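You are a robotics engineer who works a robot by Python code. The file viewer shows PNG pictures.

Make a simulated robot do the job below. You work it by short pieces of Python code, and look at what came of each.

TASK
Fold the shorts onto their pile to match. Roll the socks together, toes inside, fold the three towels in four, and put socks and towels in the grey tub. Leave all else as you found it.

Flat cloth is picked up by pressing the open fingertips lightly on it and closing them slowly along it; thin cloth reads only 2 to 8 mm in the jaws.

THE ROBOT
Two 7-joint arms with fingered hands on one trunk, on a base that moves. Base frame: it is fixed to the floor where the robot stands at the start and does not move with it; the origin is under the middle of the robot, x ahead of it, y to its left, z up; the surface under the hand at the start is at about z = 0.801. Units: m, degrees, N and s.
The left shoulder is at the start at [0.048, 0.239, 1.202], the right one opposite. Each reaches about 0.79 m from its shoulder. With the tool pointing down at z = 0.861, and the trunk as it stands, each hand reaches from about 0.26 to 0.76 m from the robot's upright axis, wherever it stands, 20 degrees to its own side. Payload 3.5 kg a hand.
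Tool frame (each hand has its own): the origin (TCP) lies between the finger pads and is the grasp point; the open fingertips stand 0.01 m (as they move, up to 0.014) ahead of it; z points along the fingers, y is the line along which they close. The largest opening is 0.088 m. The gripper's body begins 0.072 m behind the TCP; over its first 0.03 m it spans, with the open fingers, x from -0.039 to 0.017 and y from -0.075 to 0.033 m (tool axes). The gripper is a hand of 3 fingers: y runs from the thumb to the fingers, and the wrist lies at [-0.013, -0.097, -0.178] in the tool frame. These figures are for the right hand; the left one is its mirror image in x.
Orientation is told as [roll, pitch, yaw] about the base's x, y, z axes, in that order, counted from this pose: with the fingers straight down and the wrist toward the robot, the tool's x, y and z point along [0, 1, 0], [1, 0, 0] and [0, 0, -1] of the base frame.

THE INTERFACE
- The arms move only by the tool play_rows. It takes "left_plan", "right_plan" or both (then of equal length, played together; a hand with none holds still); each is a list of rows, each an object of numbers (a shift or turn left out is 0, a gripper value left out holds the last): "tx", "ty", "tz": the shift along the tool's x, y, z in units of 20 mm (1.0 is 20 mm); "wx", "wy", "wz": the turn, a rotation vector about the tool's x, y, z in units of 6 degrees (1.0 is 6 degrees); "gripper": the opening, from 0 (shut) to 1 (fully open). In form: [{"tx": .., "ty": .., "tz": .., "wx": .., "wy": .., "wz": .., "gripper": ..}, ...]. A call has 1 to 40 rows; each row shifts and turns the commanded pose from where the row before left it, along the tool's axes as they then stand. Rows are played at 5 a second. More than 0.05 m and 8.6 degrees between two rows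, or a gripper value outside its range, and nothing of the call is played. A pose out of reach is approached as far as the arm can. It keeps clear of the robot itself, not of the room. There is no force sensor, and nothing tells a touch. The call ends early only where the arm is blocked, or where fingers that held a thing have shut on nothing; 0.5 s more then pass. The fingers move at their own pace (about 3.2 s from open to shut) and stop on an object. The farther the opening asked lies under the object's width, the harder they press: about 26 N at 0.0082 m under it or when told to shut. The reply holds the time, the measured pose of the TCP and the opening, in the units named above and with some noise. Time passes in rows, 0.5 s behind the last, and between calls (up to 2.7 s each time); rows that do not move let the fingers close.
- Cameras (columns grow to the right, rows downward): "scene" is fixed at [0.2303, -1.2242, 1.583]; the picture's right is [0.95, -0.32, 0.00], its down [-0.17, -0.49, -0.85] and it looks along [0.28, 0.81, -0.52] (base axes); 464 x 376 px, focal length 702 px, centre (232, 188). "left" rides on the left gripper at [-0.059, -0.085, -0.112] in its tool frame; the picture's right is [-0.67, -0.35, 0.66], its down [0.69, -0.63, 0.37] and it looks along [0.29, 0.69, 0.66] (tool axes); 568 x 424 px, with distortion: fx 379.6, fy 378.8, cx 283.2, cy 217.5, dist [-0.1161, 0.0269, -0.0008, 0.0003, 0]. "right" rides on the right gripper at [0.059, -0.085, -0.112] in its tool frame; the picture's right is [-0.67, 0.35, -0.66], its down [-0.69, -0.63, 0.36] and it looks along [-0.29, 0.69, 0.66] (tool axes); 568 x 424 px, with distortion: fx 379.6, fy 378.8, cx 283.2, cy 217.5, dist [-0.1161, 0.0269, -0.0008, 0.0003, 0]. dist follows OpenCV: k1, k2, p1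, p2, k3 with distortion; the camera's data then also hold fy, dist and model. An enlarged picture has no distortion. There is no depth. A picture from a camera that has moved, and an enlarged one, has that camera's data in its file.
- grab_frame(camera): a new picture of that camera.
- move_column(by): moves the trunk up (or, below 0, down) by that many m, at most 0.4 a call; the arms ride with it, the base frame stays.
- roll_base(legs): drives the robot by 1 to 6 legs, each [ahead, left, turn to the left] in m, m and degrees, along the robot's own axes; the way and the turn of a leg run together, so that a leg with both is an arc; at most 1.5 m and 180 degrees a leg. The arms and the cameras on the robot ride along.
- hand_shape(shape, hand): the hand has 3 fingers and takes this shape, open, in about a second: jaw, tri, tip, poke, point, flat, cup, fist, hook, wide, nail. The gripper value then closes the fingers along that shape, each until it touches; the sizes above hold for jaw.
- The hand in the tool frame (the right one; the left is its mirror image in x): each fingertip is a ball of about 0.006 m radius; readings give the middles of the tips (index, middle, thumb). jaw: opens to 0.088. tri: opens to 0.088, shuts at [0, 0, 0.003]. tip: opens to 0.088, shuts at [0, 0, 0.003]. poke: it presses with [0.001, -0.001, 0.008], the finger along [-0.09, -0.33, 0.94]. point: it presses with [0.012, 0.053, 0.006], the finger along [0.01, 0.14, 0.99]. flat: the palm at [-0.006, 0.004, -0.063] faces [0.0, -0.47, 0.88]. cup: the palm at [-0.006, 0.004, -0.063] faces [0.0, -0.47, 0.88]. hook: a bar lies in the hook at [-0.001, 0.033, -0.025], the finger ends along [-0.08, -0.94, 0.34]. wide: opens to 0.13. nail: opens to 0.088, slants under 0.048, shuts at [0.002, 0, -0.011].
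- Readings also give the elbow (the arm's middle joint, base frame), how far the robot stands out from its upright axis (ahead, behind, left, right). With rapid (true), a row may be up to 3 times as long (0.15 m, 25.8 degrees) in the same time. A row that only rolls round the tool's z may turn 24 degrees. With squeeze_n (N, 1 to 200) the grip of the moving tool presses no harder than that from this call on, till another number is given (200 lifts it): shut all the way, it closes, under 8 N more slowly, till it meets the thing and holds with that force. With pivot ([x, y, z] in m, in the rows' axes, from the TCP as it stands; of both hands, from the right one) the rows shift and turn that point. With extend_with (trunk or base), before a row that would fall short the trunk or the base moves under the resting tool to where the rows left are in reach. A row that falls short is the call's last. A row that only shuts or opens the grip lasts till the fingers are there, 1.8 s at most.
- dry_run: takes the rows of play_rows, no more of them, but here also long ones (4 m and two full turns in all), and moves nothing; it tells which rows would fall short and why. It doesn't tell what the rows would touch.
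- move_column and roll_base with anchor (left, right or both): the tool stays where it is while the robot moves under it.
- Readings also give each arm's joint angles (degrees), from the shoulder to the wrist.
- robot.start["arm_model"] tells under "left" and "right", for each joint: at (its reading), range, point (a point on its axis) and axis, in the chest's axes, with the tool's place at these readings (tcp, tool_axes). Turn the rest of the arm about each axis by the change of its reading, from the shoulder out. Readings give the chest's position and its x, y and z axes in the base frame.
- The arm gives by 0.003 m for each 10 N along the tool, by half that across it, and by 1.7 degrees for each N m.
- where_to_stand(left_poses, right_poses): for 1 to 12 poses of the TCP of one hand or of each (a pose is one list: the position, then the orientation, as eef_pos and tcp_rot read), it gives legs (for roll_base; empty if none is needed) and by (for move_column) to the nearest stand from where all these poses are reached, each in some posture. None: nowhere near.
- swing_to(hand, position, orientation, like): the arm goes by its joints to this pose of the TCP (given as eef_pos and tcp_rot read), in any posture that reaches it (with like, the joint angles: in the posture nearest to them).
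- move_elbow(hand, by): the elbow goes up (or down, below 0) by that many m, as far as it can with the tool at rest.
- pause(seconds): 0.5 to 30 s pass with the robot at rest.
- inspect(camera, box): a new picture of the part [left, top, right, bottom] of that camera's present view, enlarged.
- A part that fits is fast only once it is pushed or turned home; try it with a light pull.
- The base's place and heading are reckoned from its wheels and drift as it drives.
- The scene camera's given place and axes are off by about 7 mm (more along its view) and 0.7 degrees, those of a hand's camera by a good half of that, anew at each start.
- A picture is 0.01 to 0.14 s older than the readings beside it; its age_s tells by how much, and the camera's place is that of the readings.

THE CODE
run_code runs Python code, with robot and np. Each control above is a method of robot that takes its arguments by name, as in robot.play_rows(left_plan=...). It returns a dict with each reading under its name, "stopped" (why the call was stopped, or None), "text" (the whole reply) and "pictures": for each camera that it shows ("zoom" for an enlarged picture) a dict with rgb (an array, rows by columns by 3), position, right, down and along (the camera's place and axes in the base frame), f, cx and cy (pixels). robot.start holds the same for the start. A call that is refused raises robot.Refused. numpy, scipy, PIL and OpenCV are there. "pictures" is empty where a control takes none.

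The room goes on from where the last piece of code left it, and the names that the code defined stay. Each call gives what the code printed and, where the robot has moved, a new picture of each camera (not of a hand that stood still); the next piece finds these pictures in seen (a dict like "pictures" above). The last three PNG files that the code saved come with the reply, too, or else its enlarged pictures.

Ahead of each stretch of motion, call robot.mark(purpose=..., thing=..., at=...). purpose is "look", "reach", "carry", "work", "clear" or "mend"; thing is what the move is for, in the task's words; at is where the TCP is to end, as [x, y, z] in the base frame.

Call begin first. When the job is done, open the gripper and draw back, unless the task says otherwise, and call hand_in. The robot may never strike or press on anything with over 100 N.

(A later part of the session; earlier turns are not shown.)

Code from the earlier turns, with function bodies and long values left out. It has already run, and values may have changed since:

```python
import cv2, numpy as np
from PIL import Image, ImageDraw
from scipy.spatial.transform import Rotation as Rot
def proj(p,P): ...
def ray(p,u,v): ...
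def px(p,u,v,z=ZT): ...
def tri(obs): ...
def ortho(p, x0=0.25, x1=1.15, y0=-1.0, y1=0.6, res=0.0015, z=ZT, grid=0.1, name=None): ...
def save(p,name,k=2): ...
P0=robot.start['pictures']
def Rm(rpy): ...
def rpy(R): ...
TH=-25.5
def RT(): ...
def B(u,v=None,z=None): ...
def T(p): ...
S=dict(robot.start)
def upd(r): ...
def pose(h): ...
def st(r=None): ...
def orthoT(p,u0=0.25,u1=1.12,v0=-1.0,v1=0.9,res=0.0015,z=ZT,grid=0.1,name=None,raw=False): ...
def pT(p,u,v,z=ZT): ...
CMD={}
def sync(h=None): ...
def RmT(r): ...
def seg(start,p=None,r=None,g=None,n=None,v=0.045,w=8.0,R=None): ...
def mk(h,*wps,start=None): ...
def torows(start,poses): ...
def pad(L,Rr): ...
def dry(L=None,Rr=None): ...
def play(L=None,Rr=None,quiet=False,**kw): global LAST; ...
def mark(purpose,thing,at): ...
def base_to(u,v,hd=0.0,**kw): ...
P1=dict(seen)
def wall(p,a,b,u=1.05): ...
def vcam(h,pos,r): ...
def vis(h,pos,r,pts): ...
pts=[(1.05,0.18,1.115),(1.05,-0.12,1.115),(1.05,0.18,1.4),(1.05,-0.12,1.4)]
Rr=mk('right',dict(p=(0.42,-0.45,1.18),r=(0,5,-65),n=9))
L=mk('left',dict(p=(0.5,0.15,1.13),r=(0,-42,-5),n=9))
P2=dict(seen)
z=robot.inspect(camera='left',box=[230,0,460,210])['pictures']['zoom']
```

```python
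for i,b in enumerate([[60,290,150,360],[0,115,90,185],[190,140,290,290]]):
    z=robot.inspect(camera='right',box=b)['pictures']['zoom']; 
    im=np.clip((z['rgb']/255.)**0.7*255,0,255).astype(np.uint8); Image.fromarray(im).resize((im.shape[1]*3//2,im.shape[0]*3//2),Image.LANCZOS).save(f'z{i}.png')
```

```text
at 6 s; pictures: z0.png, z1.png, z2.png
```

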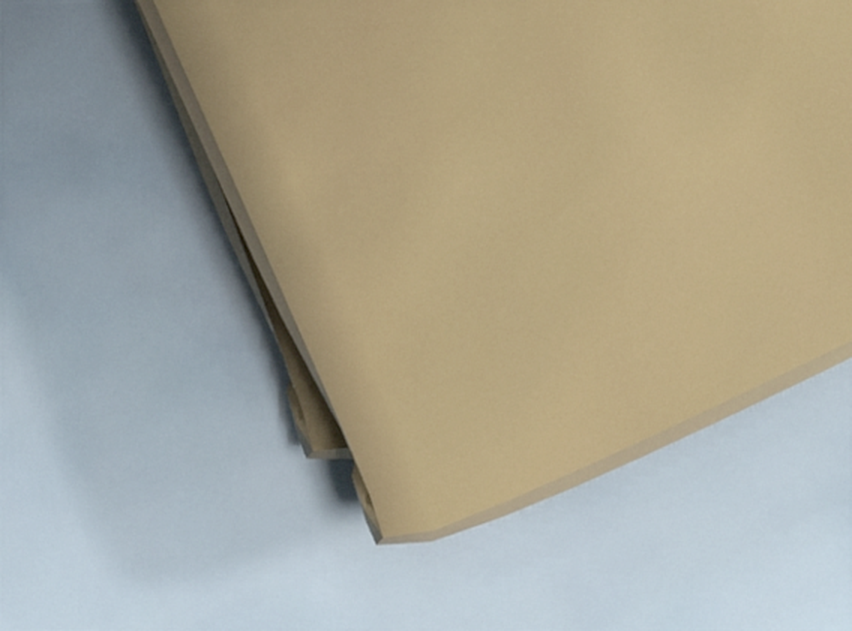

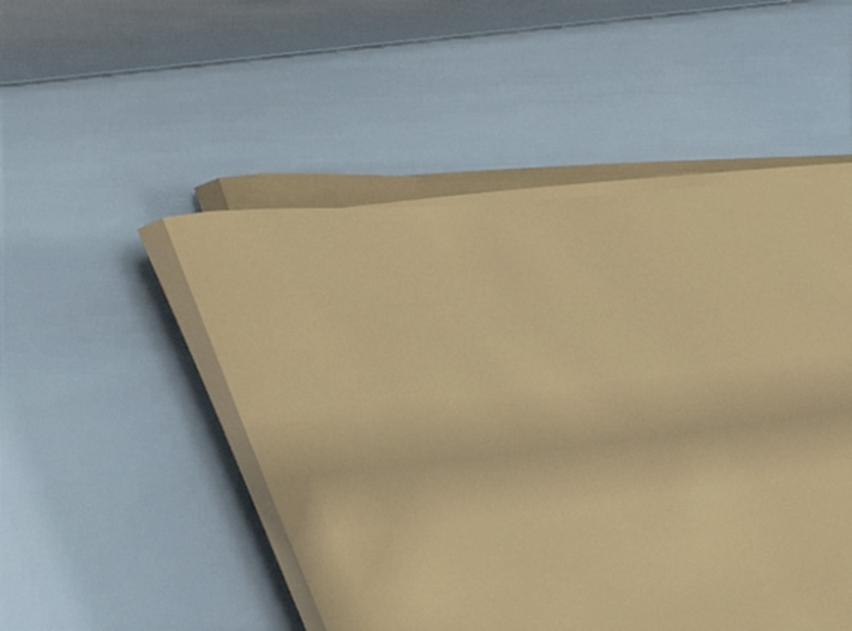

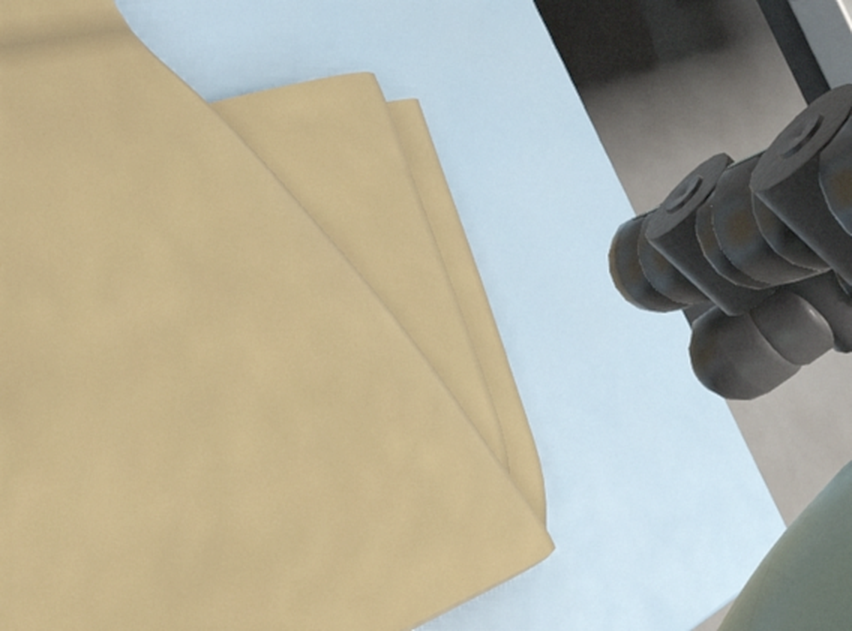

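```python
def P6(p,r): return [float(x) for x in B(p)]+[float(x) for x in rpy(RmT(r))]
def wts(l=None,r=None):
    a={}
    if l: a['left_poses']=[P6(*q) for q in l]
    if r: a['right_poses']=[P6(*q) for q in r]
    try:
        o=robot.where_to_stand(**a); print(o['text'].replace('\n',' | '))
    except robot.Refused as e: print('ref',e)
for u in(0.8,0.85,0.9,0.95,0.99):
    print(u,end=' '); wts(r=[((u,-0.3,0.81),(0,0,0))])
for pit in(-15,-30):
    print(pit,end=' '); wts(r=[((0.99,-0.33,0.81),(0,pit,0))])
wts(l=[((0.87,0.08,0.81),(0,0,0)),((0.49,0.08,0.82),(0,0,0))],r=[((0.99,-0.34,0.81),(0,0,0)),((0.37,-0.34,0.82),(0,0,0))])
# tub
p=P2['right']
print('tub bottom front',pT(p,0,124),pT(p,208,95))
p=P1['right']; print('tub left bottom',pT(p,313,283),pT(p,331,240))
save(P1['right'],'a.png',2)
```

```text
0.8 legs: [[0.15, -0.075, 0.0]] | by: -0.1
0.85 legs: [[0.15, 0.0, 0.0]] | by: -0.2
0.9 legs: [[0.15, -0.075, 0.0], [0.0, 0.0, 30.0]] | by: -0.1
0.95 legs: [[0.15, -0.225, 0.0], [0.0, 0.0, 60.0]] | by: -0.1
0.99 legs: [[0.15, -0.225, 0.0], [0.0, 0.0, 60.0]] | by: -0.1
-15 legs: [[0.15, -0.225, 0.0], [0.0, 0.0, 60.0]] | by: -0.1
-30 legs: [[0.15, -0.225, 0.0], [0.0, 0.0, 60.0]] | by: -0.1
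legs: None | by: None
tub bottom front [ 0.7026 -0.4687  0.801 ] [ 0.7049 -0.8027  0.801 ]
tub left bottom [ 0.7222 -0.4151  0.801 ] [ 0.8145 -0.4176  0.801 ]
at 6 s; pictures: scene, a.png
```

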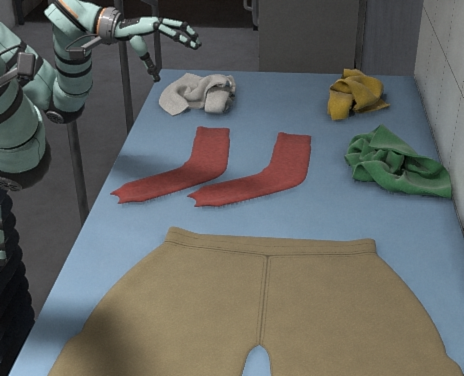

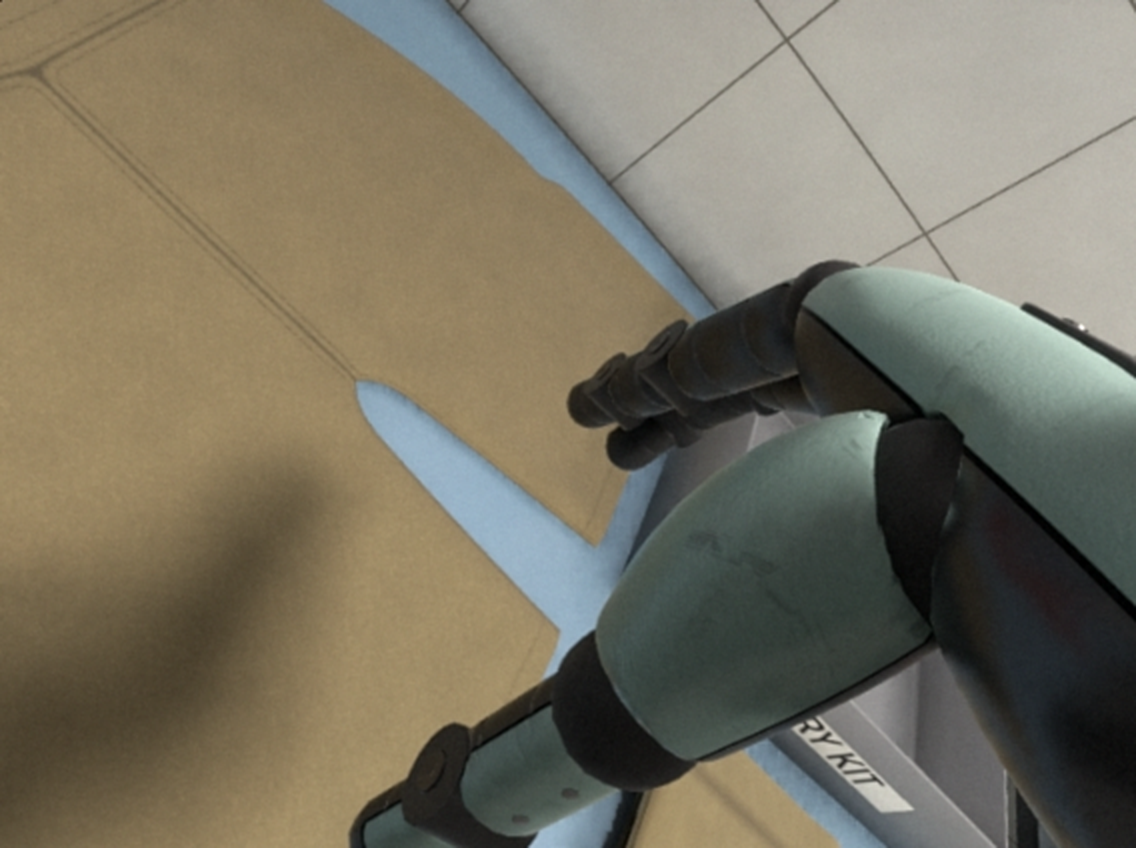

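```python
def probe(h,p,r):
    tgt=[(B(p),RmT(r),1.0)]
    o=robot.dry_run(**{h+'_plan':torows(CMD[h],tgt)}); t=o['text']; print(p,r,t[:t.find(h+' fingertips')].replace('\n',' | '))
for u in(0.70,0.73,0.76,0.79,0.82,0.86):
    probe('right',(u,-0.24,0.81),(0,0,0))
```

```text
(0.7, -0.24, 0.81) (0, 0, 0) every row is in reach | 
(0.73, -0.24, 0.81) (0, 0, 0) right hand would fall short: row 1 (row 1: the arm is stretched; short by 0.035 m and 4.0 degrees; the last pose is in reach with the trunk moved by -0.15 m; with extend_with the robot looks for a place from which the rows are in reach) | 
(0.76, -0.24, 0.81) (0, 0, 0) right hand would fall short: row 1 (row 1: the arm is stretched; short by 0.07 m and 8.0 degrees; the last pose is in reach with the trunk moved by -0.15 m; with extend_with the robot looks for a place from which the rows are in reach) | 
(0.79, -0.24, 0.81) (0, 0, 0) right hand would fall short: row 1 (row 1: the arm is stretched; short by 0.105 m and 12.0 degrees; the last pose is in reach with the trunk moved by -0.2 m; with extend_with the robot looks for a place from which the rows are in reach) | 
(0.82, -0.24, 0.81) (0, 0, 0) right hand would fall short: row 1 (row 1: the arm is stretched; short by 0.14 m and 16.0 degrees; the last pose is in reach with the trunk moved by -0.2 m; with extend_with the robot looks for a place from which the rows are in reach) | 
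(0.86, -0.24, 0.81) (0, 0, 0) right hand would fall short: row 1 (row 1: the arm is stretched; short by 0.185 m and 20.0 degrees; no clear posture reaches the last pose from here; it does with the base 0.1 m ahead and 0.0 to the left and the trunk moved by -0.15; with extend_with the robot looks for a place from which the rows are in reach) |
at 6 s; pictures: scene
```

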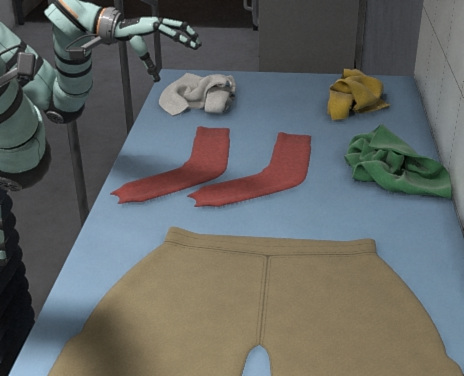

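```python
for u,r in((0.835,(0,0,0)),(0.85,(0,0,0)),(0.86,(0,-15,0)),(0.88,(0,-15,0)),(0.9,(0,-30,0))):
    probe('right',(u,-0.24,0.81),r)
for ur in(0.9,0.93,0.96,0.99):
    print(ur,end=' '); wts(l=[((0.865,0.08,0.81),(0,0,0))],r=[((ur,-0.34,0.81),(0,0,0))])
for ur in(0.9,0.93,0.96,0.99):
    print(ur,end=' '); wts(l=[((0.865,0.08,0.81),(0,-15,0))],r=[((ur,-0.34,0.81),(0,-15,0))])
for ur in(0.75,0.8,0.85,0.9,0.93,0.96):
    print(ur,end=' '); wts(l=[((ur,0.24,0.81),(0,0,0))],r=[((ur,-0.24,0.81),(0,0,0))])
```

```text
(0.835, -0.24, 0.81) (0, 0, 0) right hand would fall short: row 1 (row 1: the arm is stretched; short by 0.157 m and 17.0 degrees; the last pose is in reach with the trunk moved by -0.25 m; with extend_with the robot looks for a place from which the rows are in reach) | 
(0.85, -0.24, 0.81) (0, 0, 0) right hand would fall short: row 1 (row 1: the arm is stretched; short by 0.173 m and 19.0 degrees; the last pose is in reach with the trunk moved by -0.25 m; with extend_with the robot looks for a place from which the rows are in reach) | 
(0.86, -0.24, 0.81) (0, -15, 0) right hand would fall short: row 1 (row 1: the arm is stretched; short by 0.149 m and 17.0 degrees; the last pose is in reach with the trunk moved by -0.25 m; with extend_with the robot looks for a place from which the rows are in reach) | 
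(0.88, -0.24, 0.81) (0, -15, 0) right hand would fall short: row 1 (row 1: the arm is stretched; short by 0.171 m and 19.0 degrees; the last pose is in reach with the trunk moved by -0.25 m; with extend_with the robot looks for a place from which the rows are in reach) | 
(0.9, -0.24, 0.81) (0, -30, 0) right hand would fall short: row 1 (row 1: the arm is stretched; short by 0.168 m and 19.0 degrees; the last pose is in reach with the trunk moved by -0.2 m; with extend_with the robot looks for a place from which the rows are in reach) | 
0.9 legs: [[0.15, -0.15, 0.0]] | by: -0.2
0.93 legs: [[0.15, -0.15, 0.0]] | by: -0.2
0.96 legs: None | by: None
0.99 legs: None | by: None
0.9 legs: [[0.15, -0.075, 0.0]] | by: -0.2
0.93 legs: [[0.15, -0.075, 0.0]] | by: -0.2
0.96 legs: [[0.15, -0.075, 0.0]] | by: -0.2
0.99 legs: None | by: None
0.75 legs: [[0.075, 0.0, 0.0]] | by: -0.2
0.8 legs: [[0.15, 0.0, 0.0]] | by: -0.2
0.85 legs: [[0.15, 0.0, 0.0]] | by: -0.2
0.9 legs: [[0.15, 0.0, 0.0]] | by: -0.2
0.93 legs: [[0.15, 0.0, 0.0]] | by: -0.2
0.96 legs: None | by: None
at 6 s; pictures: scene
```

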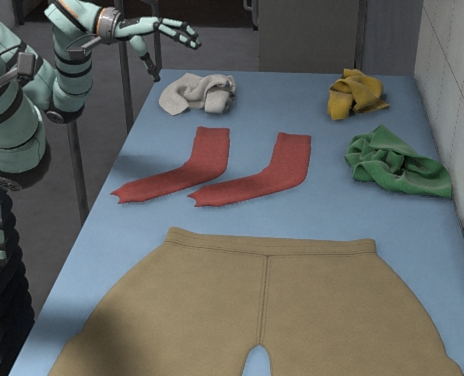

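```python
def atv(p,a,b,v):
    d=T(ray(p,a,b));o=T(p['position']);return np.round(o+d*(v-o[1])/d[1],3)
ps=robot.grab_frame(camera='scene')['pictures']['scene']
z=robot.inspect(camera='scene',box=[0,100,220,376])['pictures']['zoom']
im=np.clip((z['rgb']/255.)**0.55*255,0,255).astype(np.uint8); Image.fromarray(im).resize((im.shape[1]*2,im.shape[0]*2)).save('a.png')
for q in[(47,150),(12,200),(20,250),(28,290),(34,320)]: print(q,atv(ps,*q,0.0),atv(ps,*q,-0.08))
print('cam',T(P2['right']['position']))
# tub rim: front rim vs front bottom
for zz in(0.87,0.88,0.89,0.9,0.91): print(zz,pT(P2['right'],0,81,zz),pT(P2['right'],232,65,zz),pT(P1['right'],378,208,zz),pT(P1['right'],500,422,zz))
orthoT(P1['left'],u0=0.4,u1=1.1,v0=-0.2,v1=0.6,res=0.0008,grid=0.05,name='o1.png')
orthoT(P2['left'],u0=0.7,u1=1.1,v0=-0.2,v1=0.6,res=0.0008,grid=0.05,name='o2.png');
```

```text
(47, 150) [0.301 0.    1.019] [ 0.336 -0.08   1.064]
(12, 200) [0.221 0.    0.913] [ 0.262 -0.08   0.966]
(20, 250) [0.218 0.    0.802] [ 0.259 -0.08   0.864]
(28, 290) [0.219 0.    0.706] [ 0.26  -0.08   0.775]
(34, 320) [0.219 0.    0.629] [ 0.26  -0.08   0.705]
cam [ 0.44195916 -0.3565665   1.2986    ]
0.87 [ 0.7182 -0.4696  0.87  ] [ 0.7195 -0.8199  0.87  ] [ 0.8697 -0.4324  0.87  ] [ 0.7233 -0.8387  0.87  ]
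0.88 [ 0.7117 -0.467   0.88  ] [ 0.713  -0.8091  0.88  ] [ 0.8535 -0.4234  0.88  ] [ 0.7121 -0.8157  0.88  ]
0.89 [ 0.7053 -0.4644  0.89  ] [ 0.7065 -0.7983  0.89  ] [ 0.8372 -0.4144  0.89  ] [ 0.7009 -0.7927  0.89  ]
0.9 [ 0.6989 -0.4617  0.9   ] [ 0.7    -0.7874  0.9   ] [ 0.821  -0.4053  0.9   ] [ 0.6897 -0.7697  0.9   ]
0.91 [ 0.6924 -0.4591  0.91  ] [ 0.6936 -0.7766  0.91  ] [ 0.8047 -0.3963  0.91  ] [ 0.6785 -0.7466  0.91  ]
at 6 s; pictures: a.png, o1.png, o2.png
```

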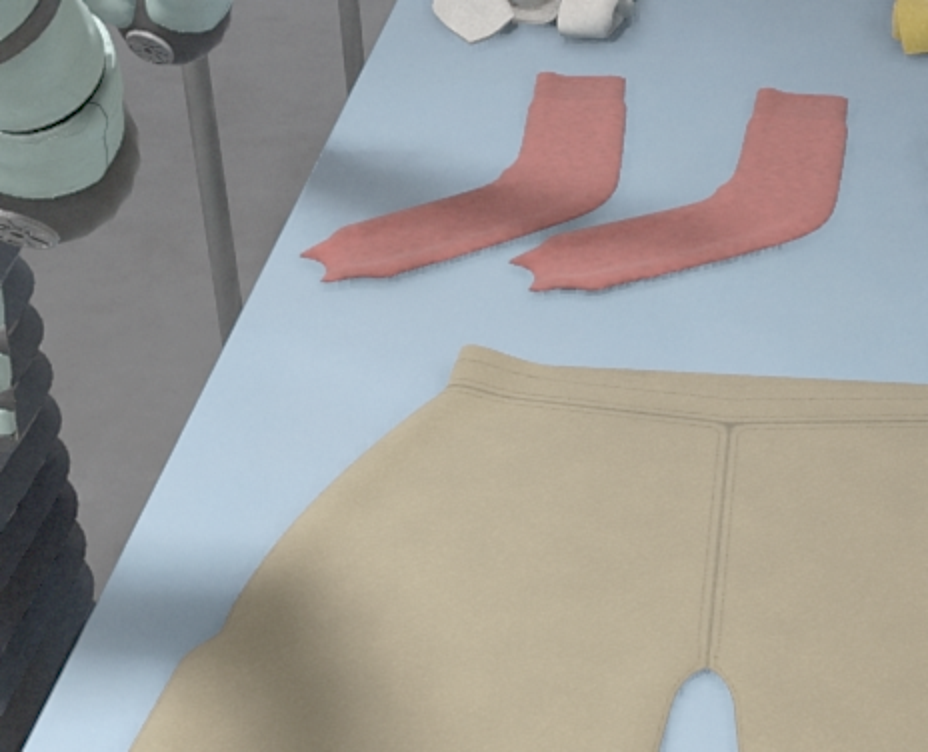

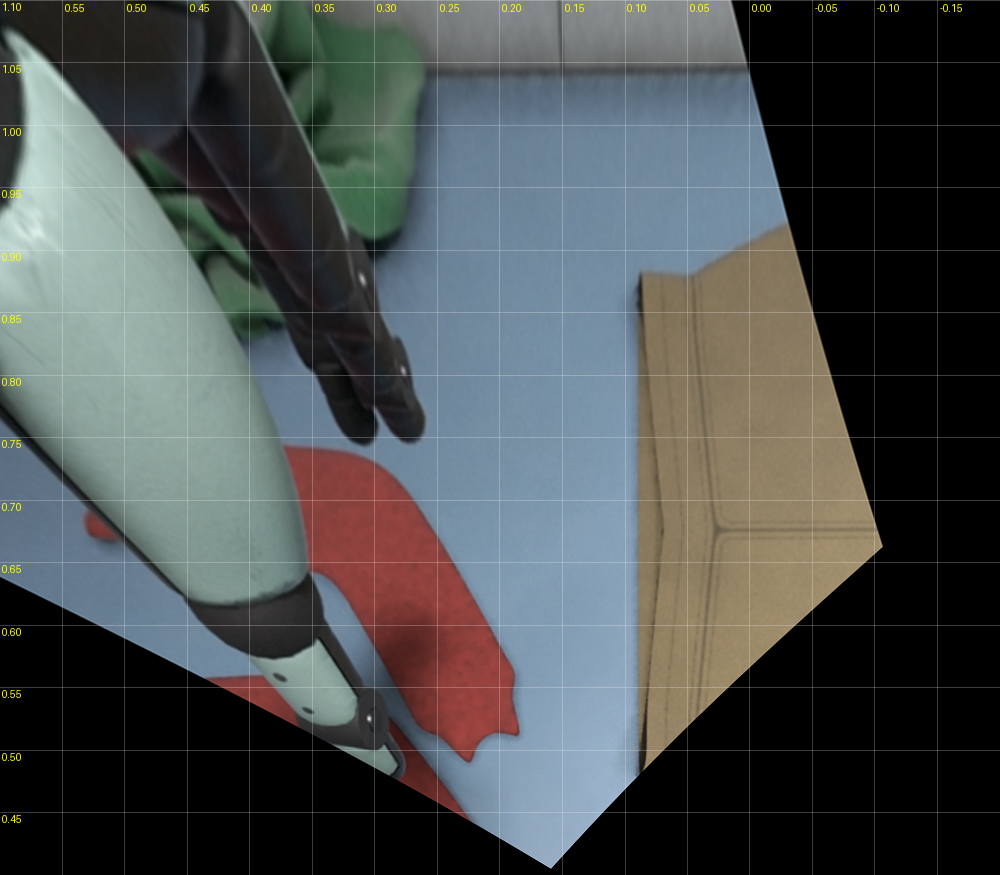

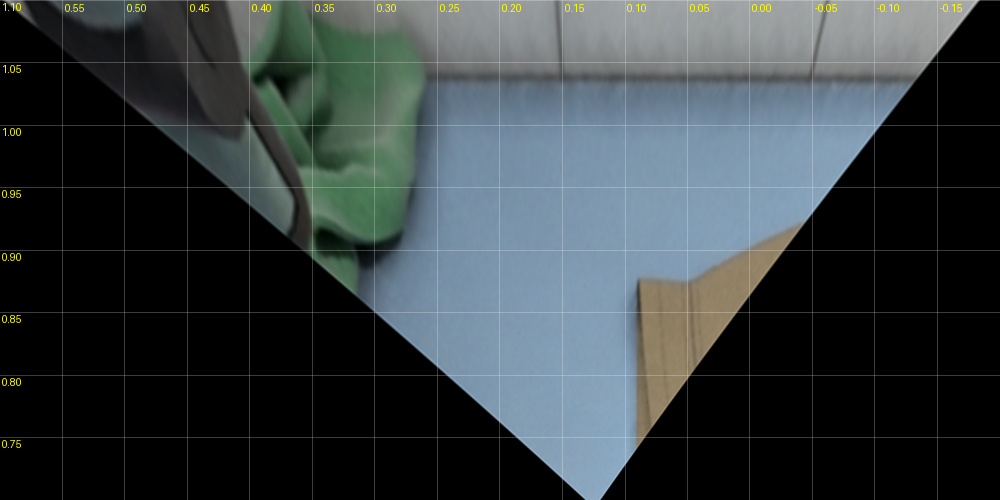

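```python
L=mk('left',dict(p=(0.66,0.21,1.19),r=(0,0,0),g=0.62,n=9))
Rr=mk('right',dict(p=(0.69,-0.22,1.19),r=(0,0,0),g=0.62,n=9))
d=dry(L,Rr)
if 'every row' in d['text']:
    mark('reach','shorts',(0.69,-0.22,0.97))
    play(L,Rr); st()
    r=upd(robot.move_column(by=-0.22)); sync(); print(r['text']); st(r)
```

```text
DRY every row is in reach
left fingertips at the last pose, as now bent (base frame): [[0.727, -0.12, 1.188], [0.734, -0.108, 1.187], [0.64, -0.073, 1.189]]
right fingertips at the last pose, as now bent (base frame): [[0.573, -0.512, 1.187], [0.568, -0.525, 1.186], [0.482, -0.474, 1.188]]
left err mm [-1.8 -0.5  0. ] deg 0.3 w 0.0553
right err mm [-1.1  0.6 -0.7] deg 0.4 w 0.0541
left T [0.6582 0.2095 1.19  ] rpyT [ 0.2  0.2 -0. ] w 0.0553 j [79.5, 20.7, 4.4, 65.6, 59.7, -129.6, 55.6] elbT [0.36 0.26 1.17]
right T [ 0.6889 -0.2194  1.1893] rpyT [-0.   0.3  0.2] w 0.0541 j [89.7, 8.2, 34.6, 51.1, 20.5, -115.2, 30.1] elbT [ 0.36 -0.2   1.2 ]
base T [-0.001 -0.001] -0.3 trunk [-0.277, 0.177] chestT [-1.000e-03 -1.000e-03  1.204e+00] out [0.75, 0.26, 0.32, 0.31] t 8.1
t: 11.4
left_eef_pos: [0.6836, -0.0944, 0.9716]
left_tcp_rot: [-0.2, -0.1, -25.6]
left_grip_width: 0.0559
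left_shape: jaw
left_fingertips: [[-0.0044, 0.0335, 0.0031], [0.0093, 0.0343, 0.0031], [-0.0008, -0.0347, 0.0028]]
left_joint angles: [107.5, -4.5, 45.4, 93.4, 28.5, -159.0, 40.7]
left_elbow: [0.437, -0.086, 0.917]
right_eef_pos: [0.5263, -0.4948, 0.9712]
right_tcp_rot: [-0.2, 0.0, -25.4]
right_grip_width: 0.0553
right_shape: jaw
right_fingertips: [[0.0045, 0.0329, 0.004], [-0.0093, 0.0332, 0.0029], [0.0003, -0.0335, 0.0028]]
right_joint angles: [107.8, -0.4, 44.5, 84.3, 23.8, -148.1, 35.6]
right_elbow: [0.338, -0.311, 0.924]
trunk travel left (down, up): [-0.057, 0.397]
robot x, y, heading: [-0.001, -0.0007, -25.8]
stands out: [0.75, 0.26, 0.32, 0.31]
chest position: [0.0843, -0.0422, 0.959]
chest axes: [[0.8246, -0.3973, -0.4026], [0.4341, 0.9009, 0.0], [0.3627, -0.1747, 0.9154]]
left T [0.6576 0.2091 0.9716] rpyT [-0.2 -0.1 -0.1] w 0.0559 j [107.5, -4.5, 45.4, 93.4, 28.5, -159.0, 40.7] elbT [0.43 0.11 0.92]
right T [ 0.688  -0.22    0.9712] rpyT [-0.2  0.   0.1] w 0.0553 j [107.8, -0.4, 44.5, 84.3, 23.8, -148.1, 35.6] elbT [ 0.44 -0.14  0.92]
base T [-0.001 -0.001] -0.3 trunk [-0.057, 0.397] chestT [ 0.094 -0.002  0.959] out [0.75, 0.26, 0.32, 0.31] t 11.4
at 11 s; pictures: scene, right, left
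```

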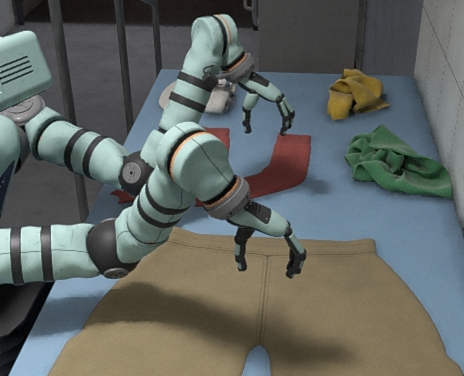

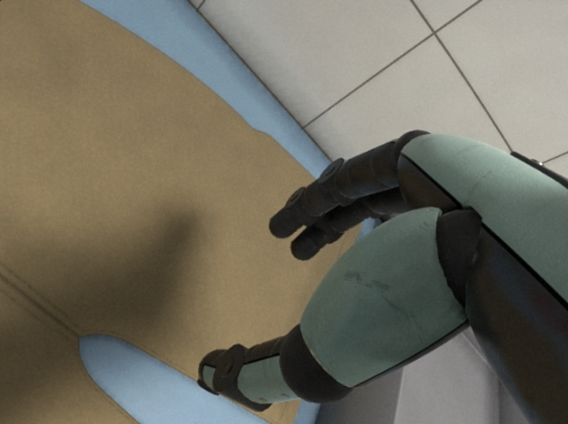

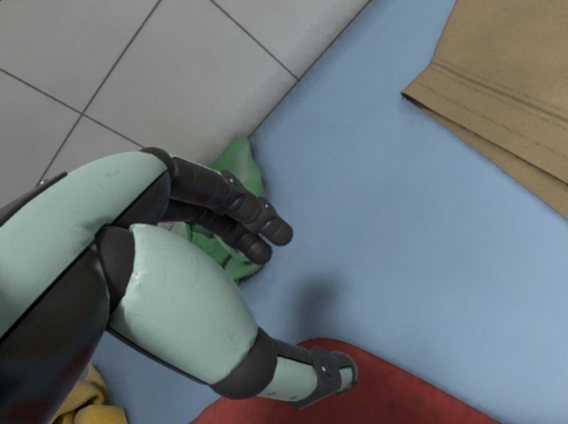

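```python
P3=dict(seen)
z=robot.inspect(camera='scene',box=[0,100,220,376])['pictures']['zoom']
im=np.clip((z['rgb']/255.)**0.5*255,0,255).astype(np.uint8); Image.fromarray(im).resize((im.shape[1]*2,im.shape[0]*2)).save('a.png')
AM=robot.start['arm_model']
def fk(h,q):
    m=AM[h];R=np.eye(3);t=np.zeros(3);pts=[]
    for i in range(7):
        a=np.array(m['axis'][i]);a=a/np.linalg.norm(a);c=np.array(m['point'][i])
        pts.append(R@c+t)
        Ri=Rot.from_rotvec(a*np.radians(q[i]-m['at'][i])).as_matrix()
        t=R@(c-Ri@c)+t;R=R@Ri
    return R@np.array(m['tcp'])+t,R@np.array(m['tool_axes']).T,np.array(pts)
def chest(): return np.array(S['chest position']),np.array(S['chest axes']).T
c,Rc=chest()
for h in('left','right'):
    p,R,pts=fk(h,S[h+'_joint angles']); print(T(c+Rc@p),T(S[h+'_eef_pos']),np.round([T(c+Rc@x) for x in pts],3).tolist(),T(S[h+'_elbow']))
from scipy.optimize import least_squares
def chest_at(u,v,hd,by):
    # by: trunk height relative to the start
    k=-by/0.22; pit=np.interp(by,[-0.277,-0.22,0,0.18],[28.6,23.7,4.96,0]); du=np.interp(by,[-0.277,-0.22,0,0.18],[0.119,0.095,-0.002,-0.03]); zz=np.interp(by,[-0.277,-0.22,0,0.18],[0.896,0.959,1.204,1.385])
    Rz=Rot.from_euler('z',hd+TH,degrees=True).as_matrix()
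    return B(u,v,0)+Rz@[du,0,zz],Rz@Rot.from_euler('y',pit,degrees=True).as_matrix()
def ik(h,p,r,ch=None,q0=None,elbz=None,R=None):
    c,Rc=ch or chest(); q0=np.array(q0 if q0 is not None else S[h+'_joint angles'],float)
    pt=Rc.T@(B(p)-c);Rt=Rc.T@(RmT(r) if R is None else R);rg=np.array(AM[h]['range'])
    def f(q):
        pp,R,pts=fk(h,q);e=[*((pp-pt)*100),*(Rot.from_matrix(Rt.T@R).as_rotvec()*20),*((q-q0)*0.0008)]
        if elbz: e.append(((c+Rc@pts[3])[2]-elbz)*2)
        return e
    o=least_squares(f,np.clip(q0,rg[:,0]+2.1,rg[:,1]-2.1),bounds=(rg[:,0]+2,rg[:,1]-2),x_scale=30)
    pp,R,pts=fk(h,o.x)
    return o.x,np.linalg.norm(pp-pt),np.degrees(Rot.from_matrix(Rt.T@R).magnitude()),np.array([T(c+Rc@x) for x in pts])
def ikp(h,p,r,ch=None,**k):
    q,e,a,pts=ik(h,p,r,ch,**k); print(h,p,r,'err',round(e*1000,1),round(a,1),'q',np.round(q),'elbow',np.round(pts[3],3)); return q
for bu,hd in((0.12,10),(0.14,10),(0.12,15),(0.1,20)):
    ch=chest_at(bu,-0.15,hd,-0.22);print(bu,hd)
    ikp('left',(0.862,0.07,0.81),(0,0,0),ch); ikp('right',(0.985,-0.345,0.81),(0,0,0),ch)
```

```text
[0.65575942 0.20915473 0.97241315] [0.65764755 0.20909333 0.9716    ] [[0.13, 0.171, 0.942], [0.157, 0.231, 0.957], [0.236, 0.191, 0.938], [0.432, 0.11, 0.917], [0.49, 0.138, 0.989], [0.558, 0.223, 1.15], [0.591, 0.222, 1.106]] [0.43145372 0.11051101 0.917     ]
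[ 0.68615712 -0.21984527  0.97158507] [ 0.68804753 -0.22002121  0.9712    ] [[0.128, -0.175, 0.942], [0.155, -0.235, 0.958], [0.238, -0.201, 0.94], [0.439, -0.135, 0.924], [0.504, -0.158, 0.991], [0.589, -0.232, 1.149], [0.622, -0.232, 1.105]] [ 0.43896278 -0.13519127  0.924     ]
0.12 10
left (0.862, 0.07, 0.81) (0, 0, 0) err 0.0 0.0 q [  93.   -1.   25.   62.   20. -106.   28.] elbow [0.514 0.063 0.849]
right (0.985, -0.345, 0.81) (0, 0, 0) err 0.0 0.0 q [ 97.  25.  34.  38.  14. -89.  21.] elbow [ 0.613 -0.339  0.907]
0.14 10
left (0.862, 0.07, 0.81) (0, 0, 0) err 0.0 0.0 q [  89.   -4.   25.   70.   22. -112.   30.] elbow [0.525 0.056 0.832]
right (0.985, -0.345, 0.81) (0, 0, 0) err 0.0 0.0 q [ 92.  21.  36.  51.  17. -98.  23.] elbow [ 0.626 -0.328  0.875]
0.12 15
left (0.862, 0.07, 0.81) (0, 0, 0) err 0.0 0.0 q [ 98.  -4.  23.  50.  17. -98.  27.] elbow [0.5   0.077 0.876]
right (0.985, -0.345, 0.81) (0, 0, 0) err 0.0 0.0 q [ 91.  28.  38.  49.  17. -97.  21.] elbow [ 0.625 -0.321  0.88 ]
0.1 20
left (0.862, 0.07, 0.81) (0, 0, 0) err 4.8 1.2 q [119.  -3.  58.  11. -24. -69.  19.] elbow [0.47  0.102 0.974]
right (0.985, -0.345, 0.81) (0, 0, 0) err 0.0 0.0 q [ 90.  35.  41.  45.  17. -95.  18.] elbow [ 0.622 -0.314  0.888]
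at 11 s; pictures: a.png
```

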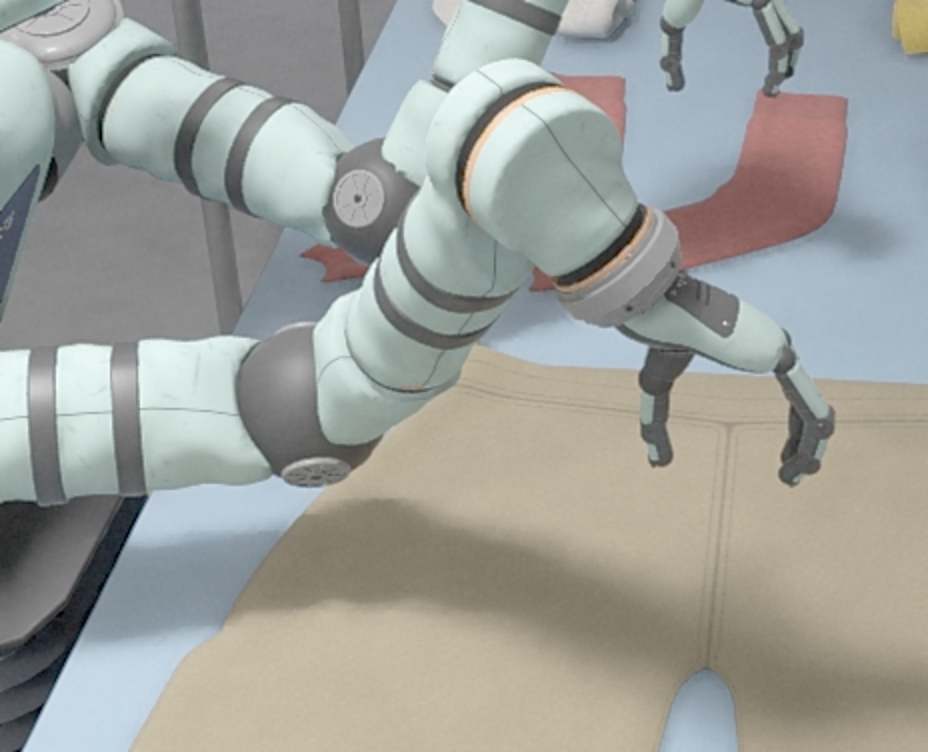

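```python
def tips(h):
    p,R=pose(h); return np.array([p+R@np.array(t) for t in S[h+'_fingertips']])
def overlay(pic,pts,name,k=2,box=None,r=None):
    im=Image.fromarray(pic['rgb']).resize((pic['rgb'].shape[1]*k,pic['rgb'].shape[0]*k),Image.LANCZOS);D=ImageDraw.Draw(im)
    for P,(a,b) in zip(pts,proj(pic,pts)):
        if np.isnan(a): continue
        rr=3 if r is None else r*pic['f']/np.linalg.norm(P-pic['position'])*k
        a=(a+.5)*k;b=(b+.5)*k;D.ellipse([a-rr,b-rr,a+rr,b+rr],outline=(255,0,255))
    if box: im=im.crop([x*k for x in box])
    im.save(name)
for h in('left','right'): overlay(P3[h],tips(h),f't_{h}.png',k=4,box=(170,180,390,424),r=0.006)
for bu,bv,hd,by in((0.11,-0.17,13,-0.22),(0.11,-0.2,13,-0.22),(0.11,-0.14,13,-0.22),(0.11,-0.17,15,-0.22),(0.11,-0.17,11,-0.22)):
    ch=chest_at(bu,bv,hd,by);print(bu,bv,hd)
    ikp('left',(0.858,0.07,0.81),(0,0,0),ch); ikp('right',(0.982,-0.345,0.81),(0,0,0),ch)
orthoT(P3['right'],u0=0.6,u1=1.1,v0=-0.55,v1=0.1,res=0.0007,z=0.805,grid=0.05,name='o1.png');
```

```text
0.11 -0.17 13
left (0.858, 0.07, 0.81) (0, 0, 0) err 0.0 0.0 q [ 97.  -0.  25.  52.  19. -99.  25.] elbow [0.499 0.064 0.871]
right (0.982, -0.345, 0.81) (0, 0, 0) err 0.0 0.0 q [ 96.  26.  34.  40.  14. -91.  22.] elbow [ 0.612 -0.341  0.9  ]
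0.11 -0.2 13
left (0.858, 0.07, 0.81) (0, 0, 0) err 0.0 0.0 q [  96.    2.   27.   52.   20. -100.   22.] elbow [0.501 0.048 0.871]
right (0.982, -0.345, 0.81) (0, 0, 0) err 0.0 0.0 q [ 97.  24.  33.  39.  13. -91.  25.] elbow [ 0.611 -0.357  0.902]
0.11 -0.14 13
left (0.858, 0.07, 0.81) (0, 0, 0) err 0.0 0.0 q [ 97.  -3.  23.  52.  17. -99.  28.] elbow [0.498 0.08  0.872]
right (0.982, -0.345, 0.81) (0, 0, 0) err 0.0 0.0 q [ 95.  29.  36.  40.  15. -91.  19.] elbow [ 0.613 -0.327  0.901]
0.11 -0.17 15
left (0.858, 0.07, 0.81) (0, 0, 0) err 0.0 0.0 q [ 99.  -1.  24.  47.  17. -96.  25.] elbow [0.494 0.069 0.883]
right (0.982, -0.345, 0.81) (0, 0, 0) err 0.0 0.0 q [ 93.  27.  36.  45.  15. -94.  22.] elbow [ 0.616 -0.334  0.889]
0.11 -0.17 11
left (0.858, 0.07, 0.81) (0, 0, 0) err 0.0 0.0 q [  95.    1.   26.   57.   20. -103.   26.] elbow [0.505 0.058 0.86 ]
right (0.982, -0.345, 0.81) (0, 0, 0) err 0.0 0.0 q [ 98.  26.  33.  34.  13. -87.  22.] elbow [ 0.607 -0.349  0.914]
at 11 s; pictures: t_left.png, t_right.png, o1.png
```

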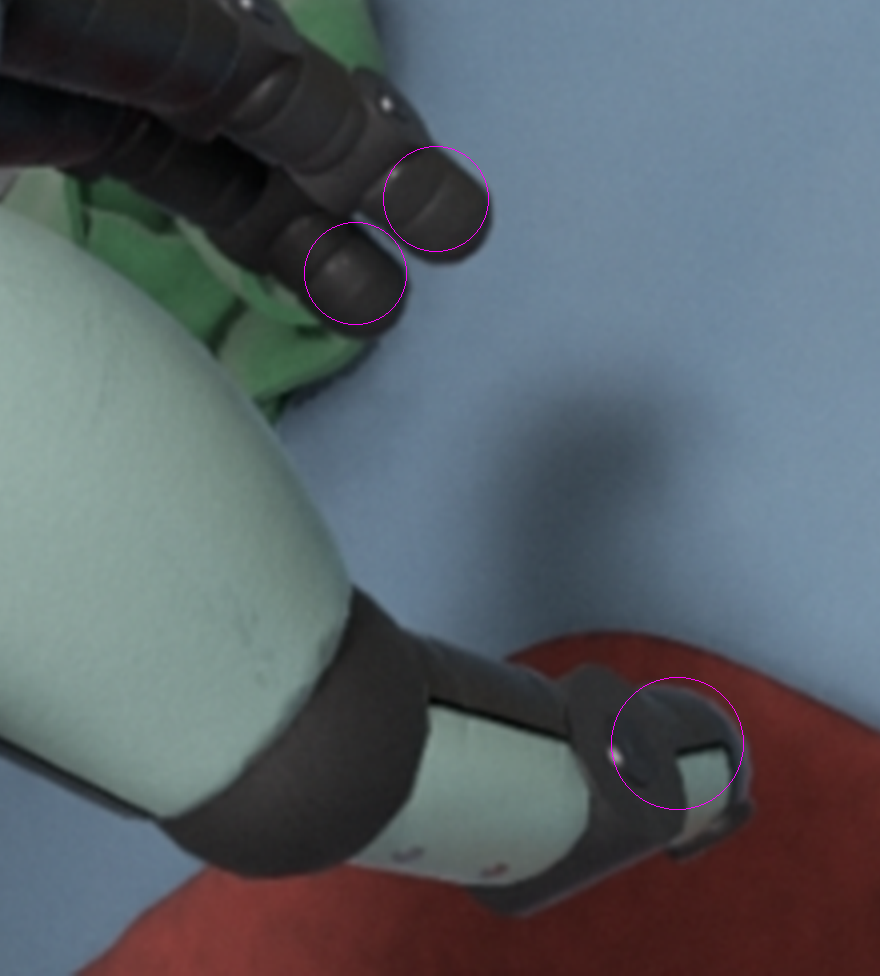

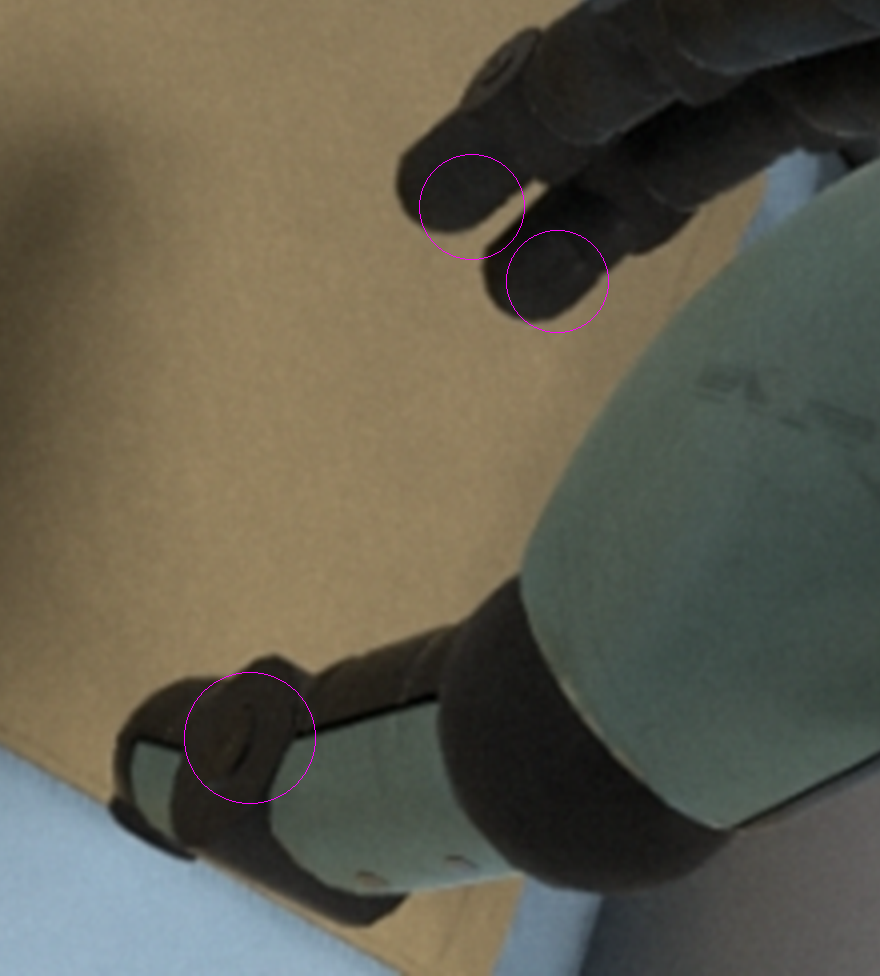

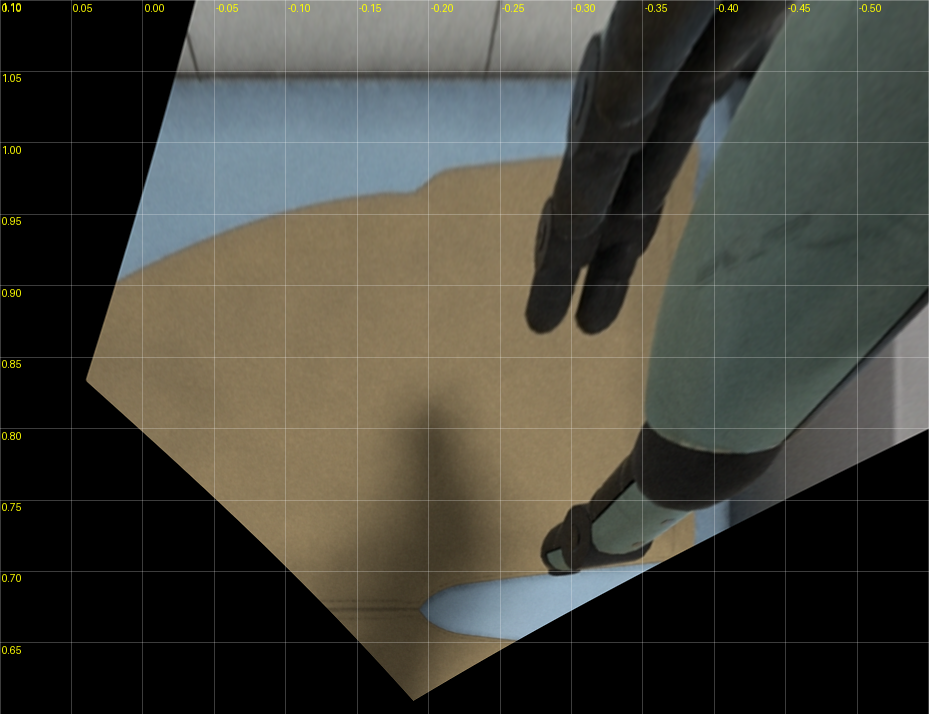

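```python
VIEWS=[('scene',P0['scene']),('right',P0['right']),('right',P1['right']),('right',P2['right']),('right',P3['right']),('left',P0['left']),('left',P1['left']),('left',P2['left']),('left',P3['left'])]
def patch(p,c,plane='z',half=0.04,res=0.0008):
    n=int(half/res);a=np.arange(-n,n+1)*res;A,Bb=np.meshgrid(-a,-a)
    if plane=='z': Pt=np.c_[c[0]+Bb.ravel(),c[1]+A.ravel(),np.full(A.size,c[2])]
    else: Pt=np.c_[np.full(A.size,c[0]),c[1]+A.ravel(),c[2]+Bb.ravel()]
    uv=np.nan_to_num(proj(p,Pt@RT().T),nan=-99).astype(np.float32)
    return cv2.remap(p['rgb'],uv[:,0].reshape(A.shape),uv[:,1].reshape(A.shape),cv2.INTER_CUBIC)
FE={'T':((0.677,0.032,0.806),'z'),'crotch':((0.676,-0.195,0.804),'z'),'waistfar':((0.875,0.093,0.808),'z'),'notch':((0.968,-0.19,0.804),'z'),
'cuffA':((0.67,0.53,0.804),'z'),'cuffB':((0.747,0.527,0.804),'z'),'toeA':((0.495,0.225,0.804),'z'),'toeB':((0.515,0.187,0.804),'z'),
'w1':((1.045,0.16,0.801),'u'),'w2':((1.045,-0.04,0.801),'u'),'w3':((1.045,-0.24,0.801),'u'),'w4':((1.045,0.16,1.0),'u'),'w5':((1.045,-0.04,1.0),'u'),'w6':((1.045,-0.24,1.0),'u'),'w7':((1.045,0.36,1.0),'u')}
rows=[]
for n,(c,pl) in FE.items():
    rows.append(np.hstack([np.pad(patch(p,c,pl,0.03,0.0008),((1,1),(1,1),(0,0)),constant_values=255) for _,p in VIEWS]))
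im=np.vstack(rows); Image.fromarray(im).save('a.png'); print(im.shape)
```

```text
(1155, 693, 3)
at 11 s; pictures: a.png
```

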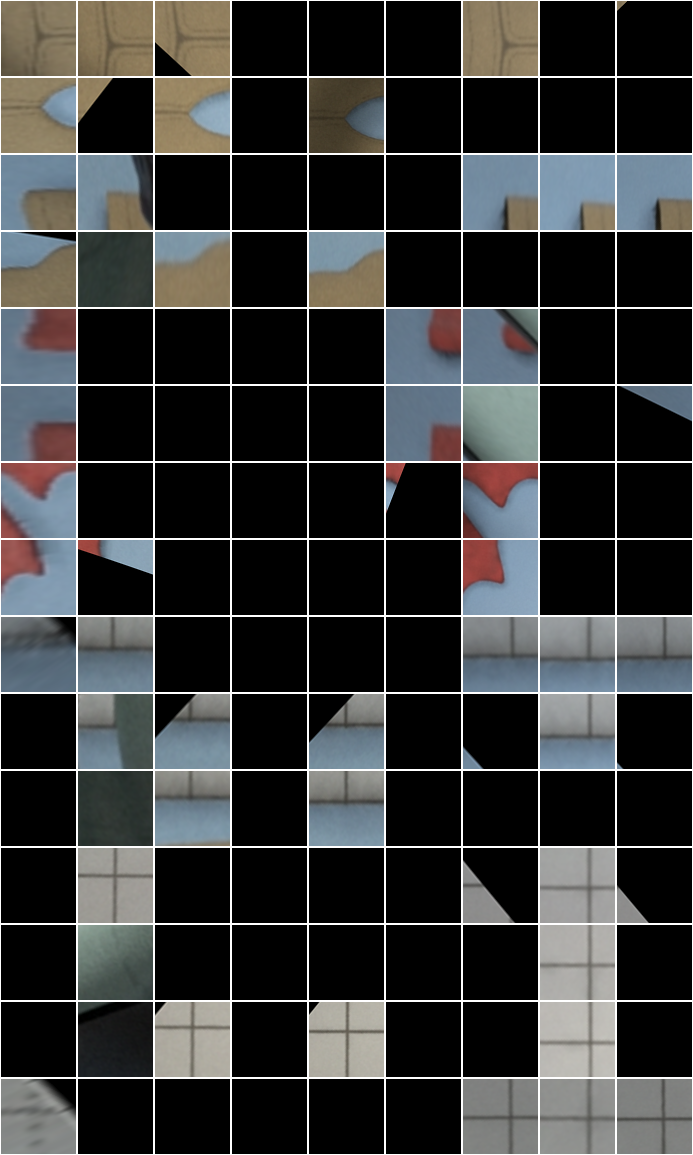

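```python
names=list(FE)
obs_m=[(38,44),(111,45),(183,39),(505,46),(42,107),(190,115),(345,119),(108,192),(507,197),(583,203),(659,199),(41,498),(501,506),(43,574),(503,583),(33,424),(432,425),(114,648),(512,657),(590,659),(665,658),(191,720),(346,724),(590,736),(191,799),(347,801),(115,876),(590,887),(192,1027),(347,1031),(590,1043),(511,1118),(589,1118),(664,1119)]
OB=[]
for x,y in obs_m:
    j,i=x//77,y//77;a=-(x-j*77-38)*0.0008;b=-(y-i*77-38)*0.0008;c,pl=FE[names[i]]
    Pt=(c[0]+b,c[1]+a,c[2]) if pl=='z' else (c[0],c[1]+a,c[2]+b)
    OB.append((names[i],j,proj(VIEWS[j][1],B(Pt))[0]))
used=sorted(set(o[0] for o in OB))
TP={h:tips(h)[:2] for h in('left','right')}
TO={'right':[(450/4+170-.5,180/4+180-.5),(537/4+170-.5,268/4+180-.5)],'left':[(440/4+170-.5,210/4+180-.5),(357/4+170-.5,284/4+180-.5)]}
def corr(p,x):
    q=dict(p);A=np.c_[p['right'],p['down'],p['along']];A2=A@Rot.from_rotvec(x[3:]).as_matrix()
    q['position']=np.array(p['position'])+A@x[:3];q['right'],q['down'],q['along']=A2.T;q['fixed']=True;return q
ci={'scene':0,'right':1,'left':2}
def res(x):
    C=x[:18].reshape(3,6);X=dict(zip(used,x[18:].reshape(-1,3)));e=[]
    for n,j,uv in OB:
        h,p=VIEWS[j];e+=list((proj(corr(p,C[ci[h]]),B(X[n]))[0]-uv)/0.8)
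    for h in TO: e+=list(((proj(corr(P3[h],C[ci[h]]),TP[h])-TO[h])/2).ravel())
    for k,sc in zip(range(3),(1,.55,.55)): e+=list(C[k,:3]/(0.005*sc))+list(C[k,3:]/(0.009*sc))
    for n in('w1','w2','w3'): e.append((X[n][2]-0.802)/0.003)
    return e
x0=np.r_[np.zeros(18),np.array([FE[n][0] for n in used]).ravel()]
o=least_squares(res,x0,x_scale=0.01);CAL=dict(zip(['scene','right','left'],o.x[:18].reshape(3,6)))
print(o.cost,np.round(o.fun[:2*len(OB)+8],1))
for h in CAL: print(h,np.round(CAL[h][:3]*1000,1),np.round(np.degrees(CAL[h][3:]),2))
for n,X in zip(used,o.x[18:].reshape(-1,3)): print(n,np.round(X,4))
def fx(h,p=None):
    p=seen[h] if p is None else p
    return p if p.get('fixed') else corr(p,CAL[h])
```

```text
16.167626611029103 [ 2.1 -0.7  0.4  0.1 -1.   0.   1.  -0.1 -1.7  0.4 -0.   0.1  0.3 -0.7
  0.7  0.2  0.   1.  -0.7 -0.2  0.6 -0.1 -0.1  0.1 -0.  -0.  -0.2  0.1
 -0.1 -0.  -0.   0.1 -0.1 -0.   0.1  0.3  0.2  0.2 -0.3  0.4 -0.1 -0.3
 -0.   0.3 -0.  -0.2 -0.1 -0.   0.5 -0.  -0.4  0.  -0.1  0.1 -0.2 -0.1
 -0.7  0.5  0.   0.1 -0.8 -0.7  0.3  0.7  0.3  0.2 -0.5 -0.6  0.2  0.7
  0.3 -0.6 -0.2 -0.1  0.1 -0.1]
scene [-4.2  0.  -1.2] [0.02 0.03 0.69]
right [2.9 0.9 4.3] [-0.53 -0.19 -0.23]
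left [ 0.9 -1.5  1. ] [-0.12 -0.39 -0.01]
T [0.6704 0.0296 0.8083]
crotch [ 0.6737 -0.199   0.8027]
cuffB [0.7445 0.5217 0.8066]
toeA [0.4922 0.2248 0.8041]
toeB [0.5126 0.1854 0.8035]
w1 [1.0411 0.1529 0.8027]
w2 [ 1.0439 -0.0463  0.8021]
w3 [ 1.0441 -0.2461  0.8019]
w4 [1.0305 0.1514 1.005 ]
w6 [ 1.0455 -0.2455  1.0015]
w7 [1.057  0.3575 0.9981]
waistfar [0.8676 0.0906 0.8116]
at 11 s; pictures: none, as the robot has not moved
```

```python
a=orthoT(fx('right',P3['right']),u0=0.6,u1=1.08,v0=-0.5,v1=0.15,res=0.001,z=0.805,grid=0.05)
b=orthoT(fx('right',P1['right']),u0=0.6,u1=1.08,v0=-0.5,v1=0.15,res=0.001,z=0.805,grid=0.05)
Image.fromarray(np.hstack([a,b])).save('a.png')
orthoT(fx('scene',P2['scene']),u0=0.28,u1=1.1,v0=-0.4,v1=1.15,res=0.0012,z=0.805,grid=0.05,name='b.png')
print('near hem outer',pT(fx('right',P2['right']),39,417,0.805))
print('far hem outer',pT(fx('right',P0['right']),450,406,0.805))
print('inner hems',pT(fx('right',P1['right']),298,273,0.805),pT(fx('right',P1['right']),280,315,0.805))
```

```text
near hem outer [ 0.3609 -0.3824  0.805 ]
far hem outer [ 0.9946 -0.3921  0.805 ]
inner hems [ 0.7093 -0.3873  0.805 ] [ 0.6397 -0.3879  0.805 ]
at 11 s; pictures: a.png, b.png
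```

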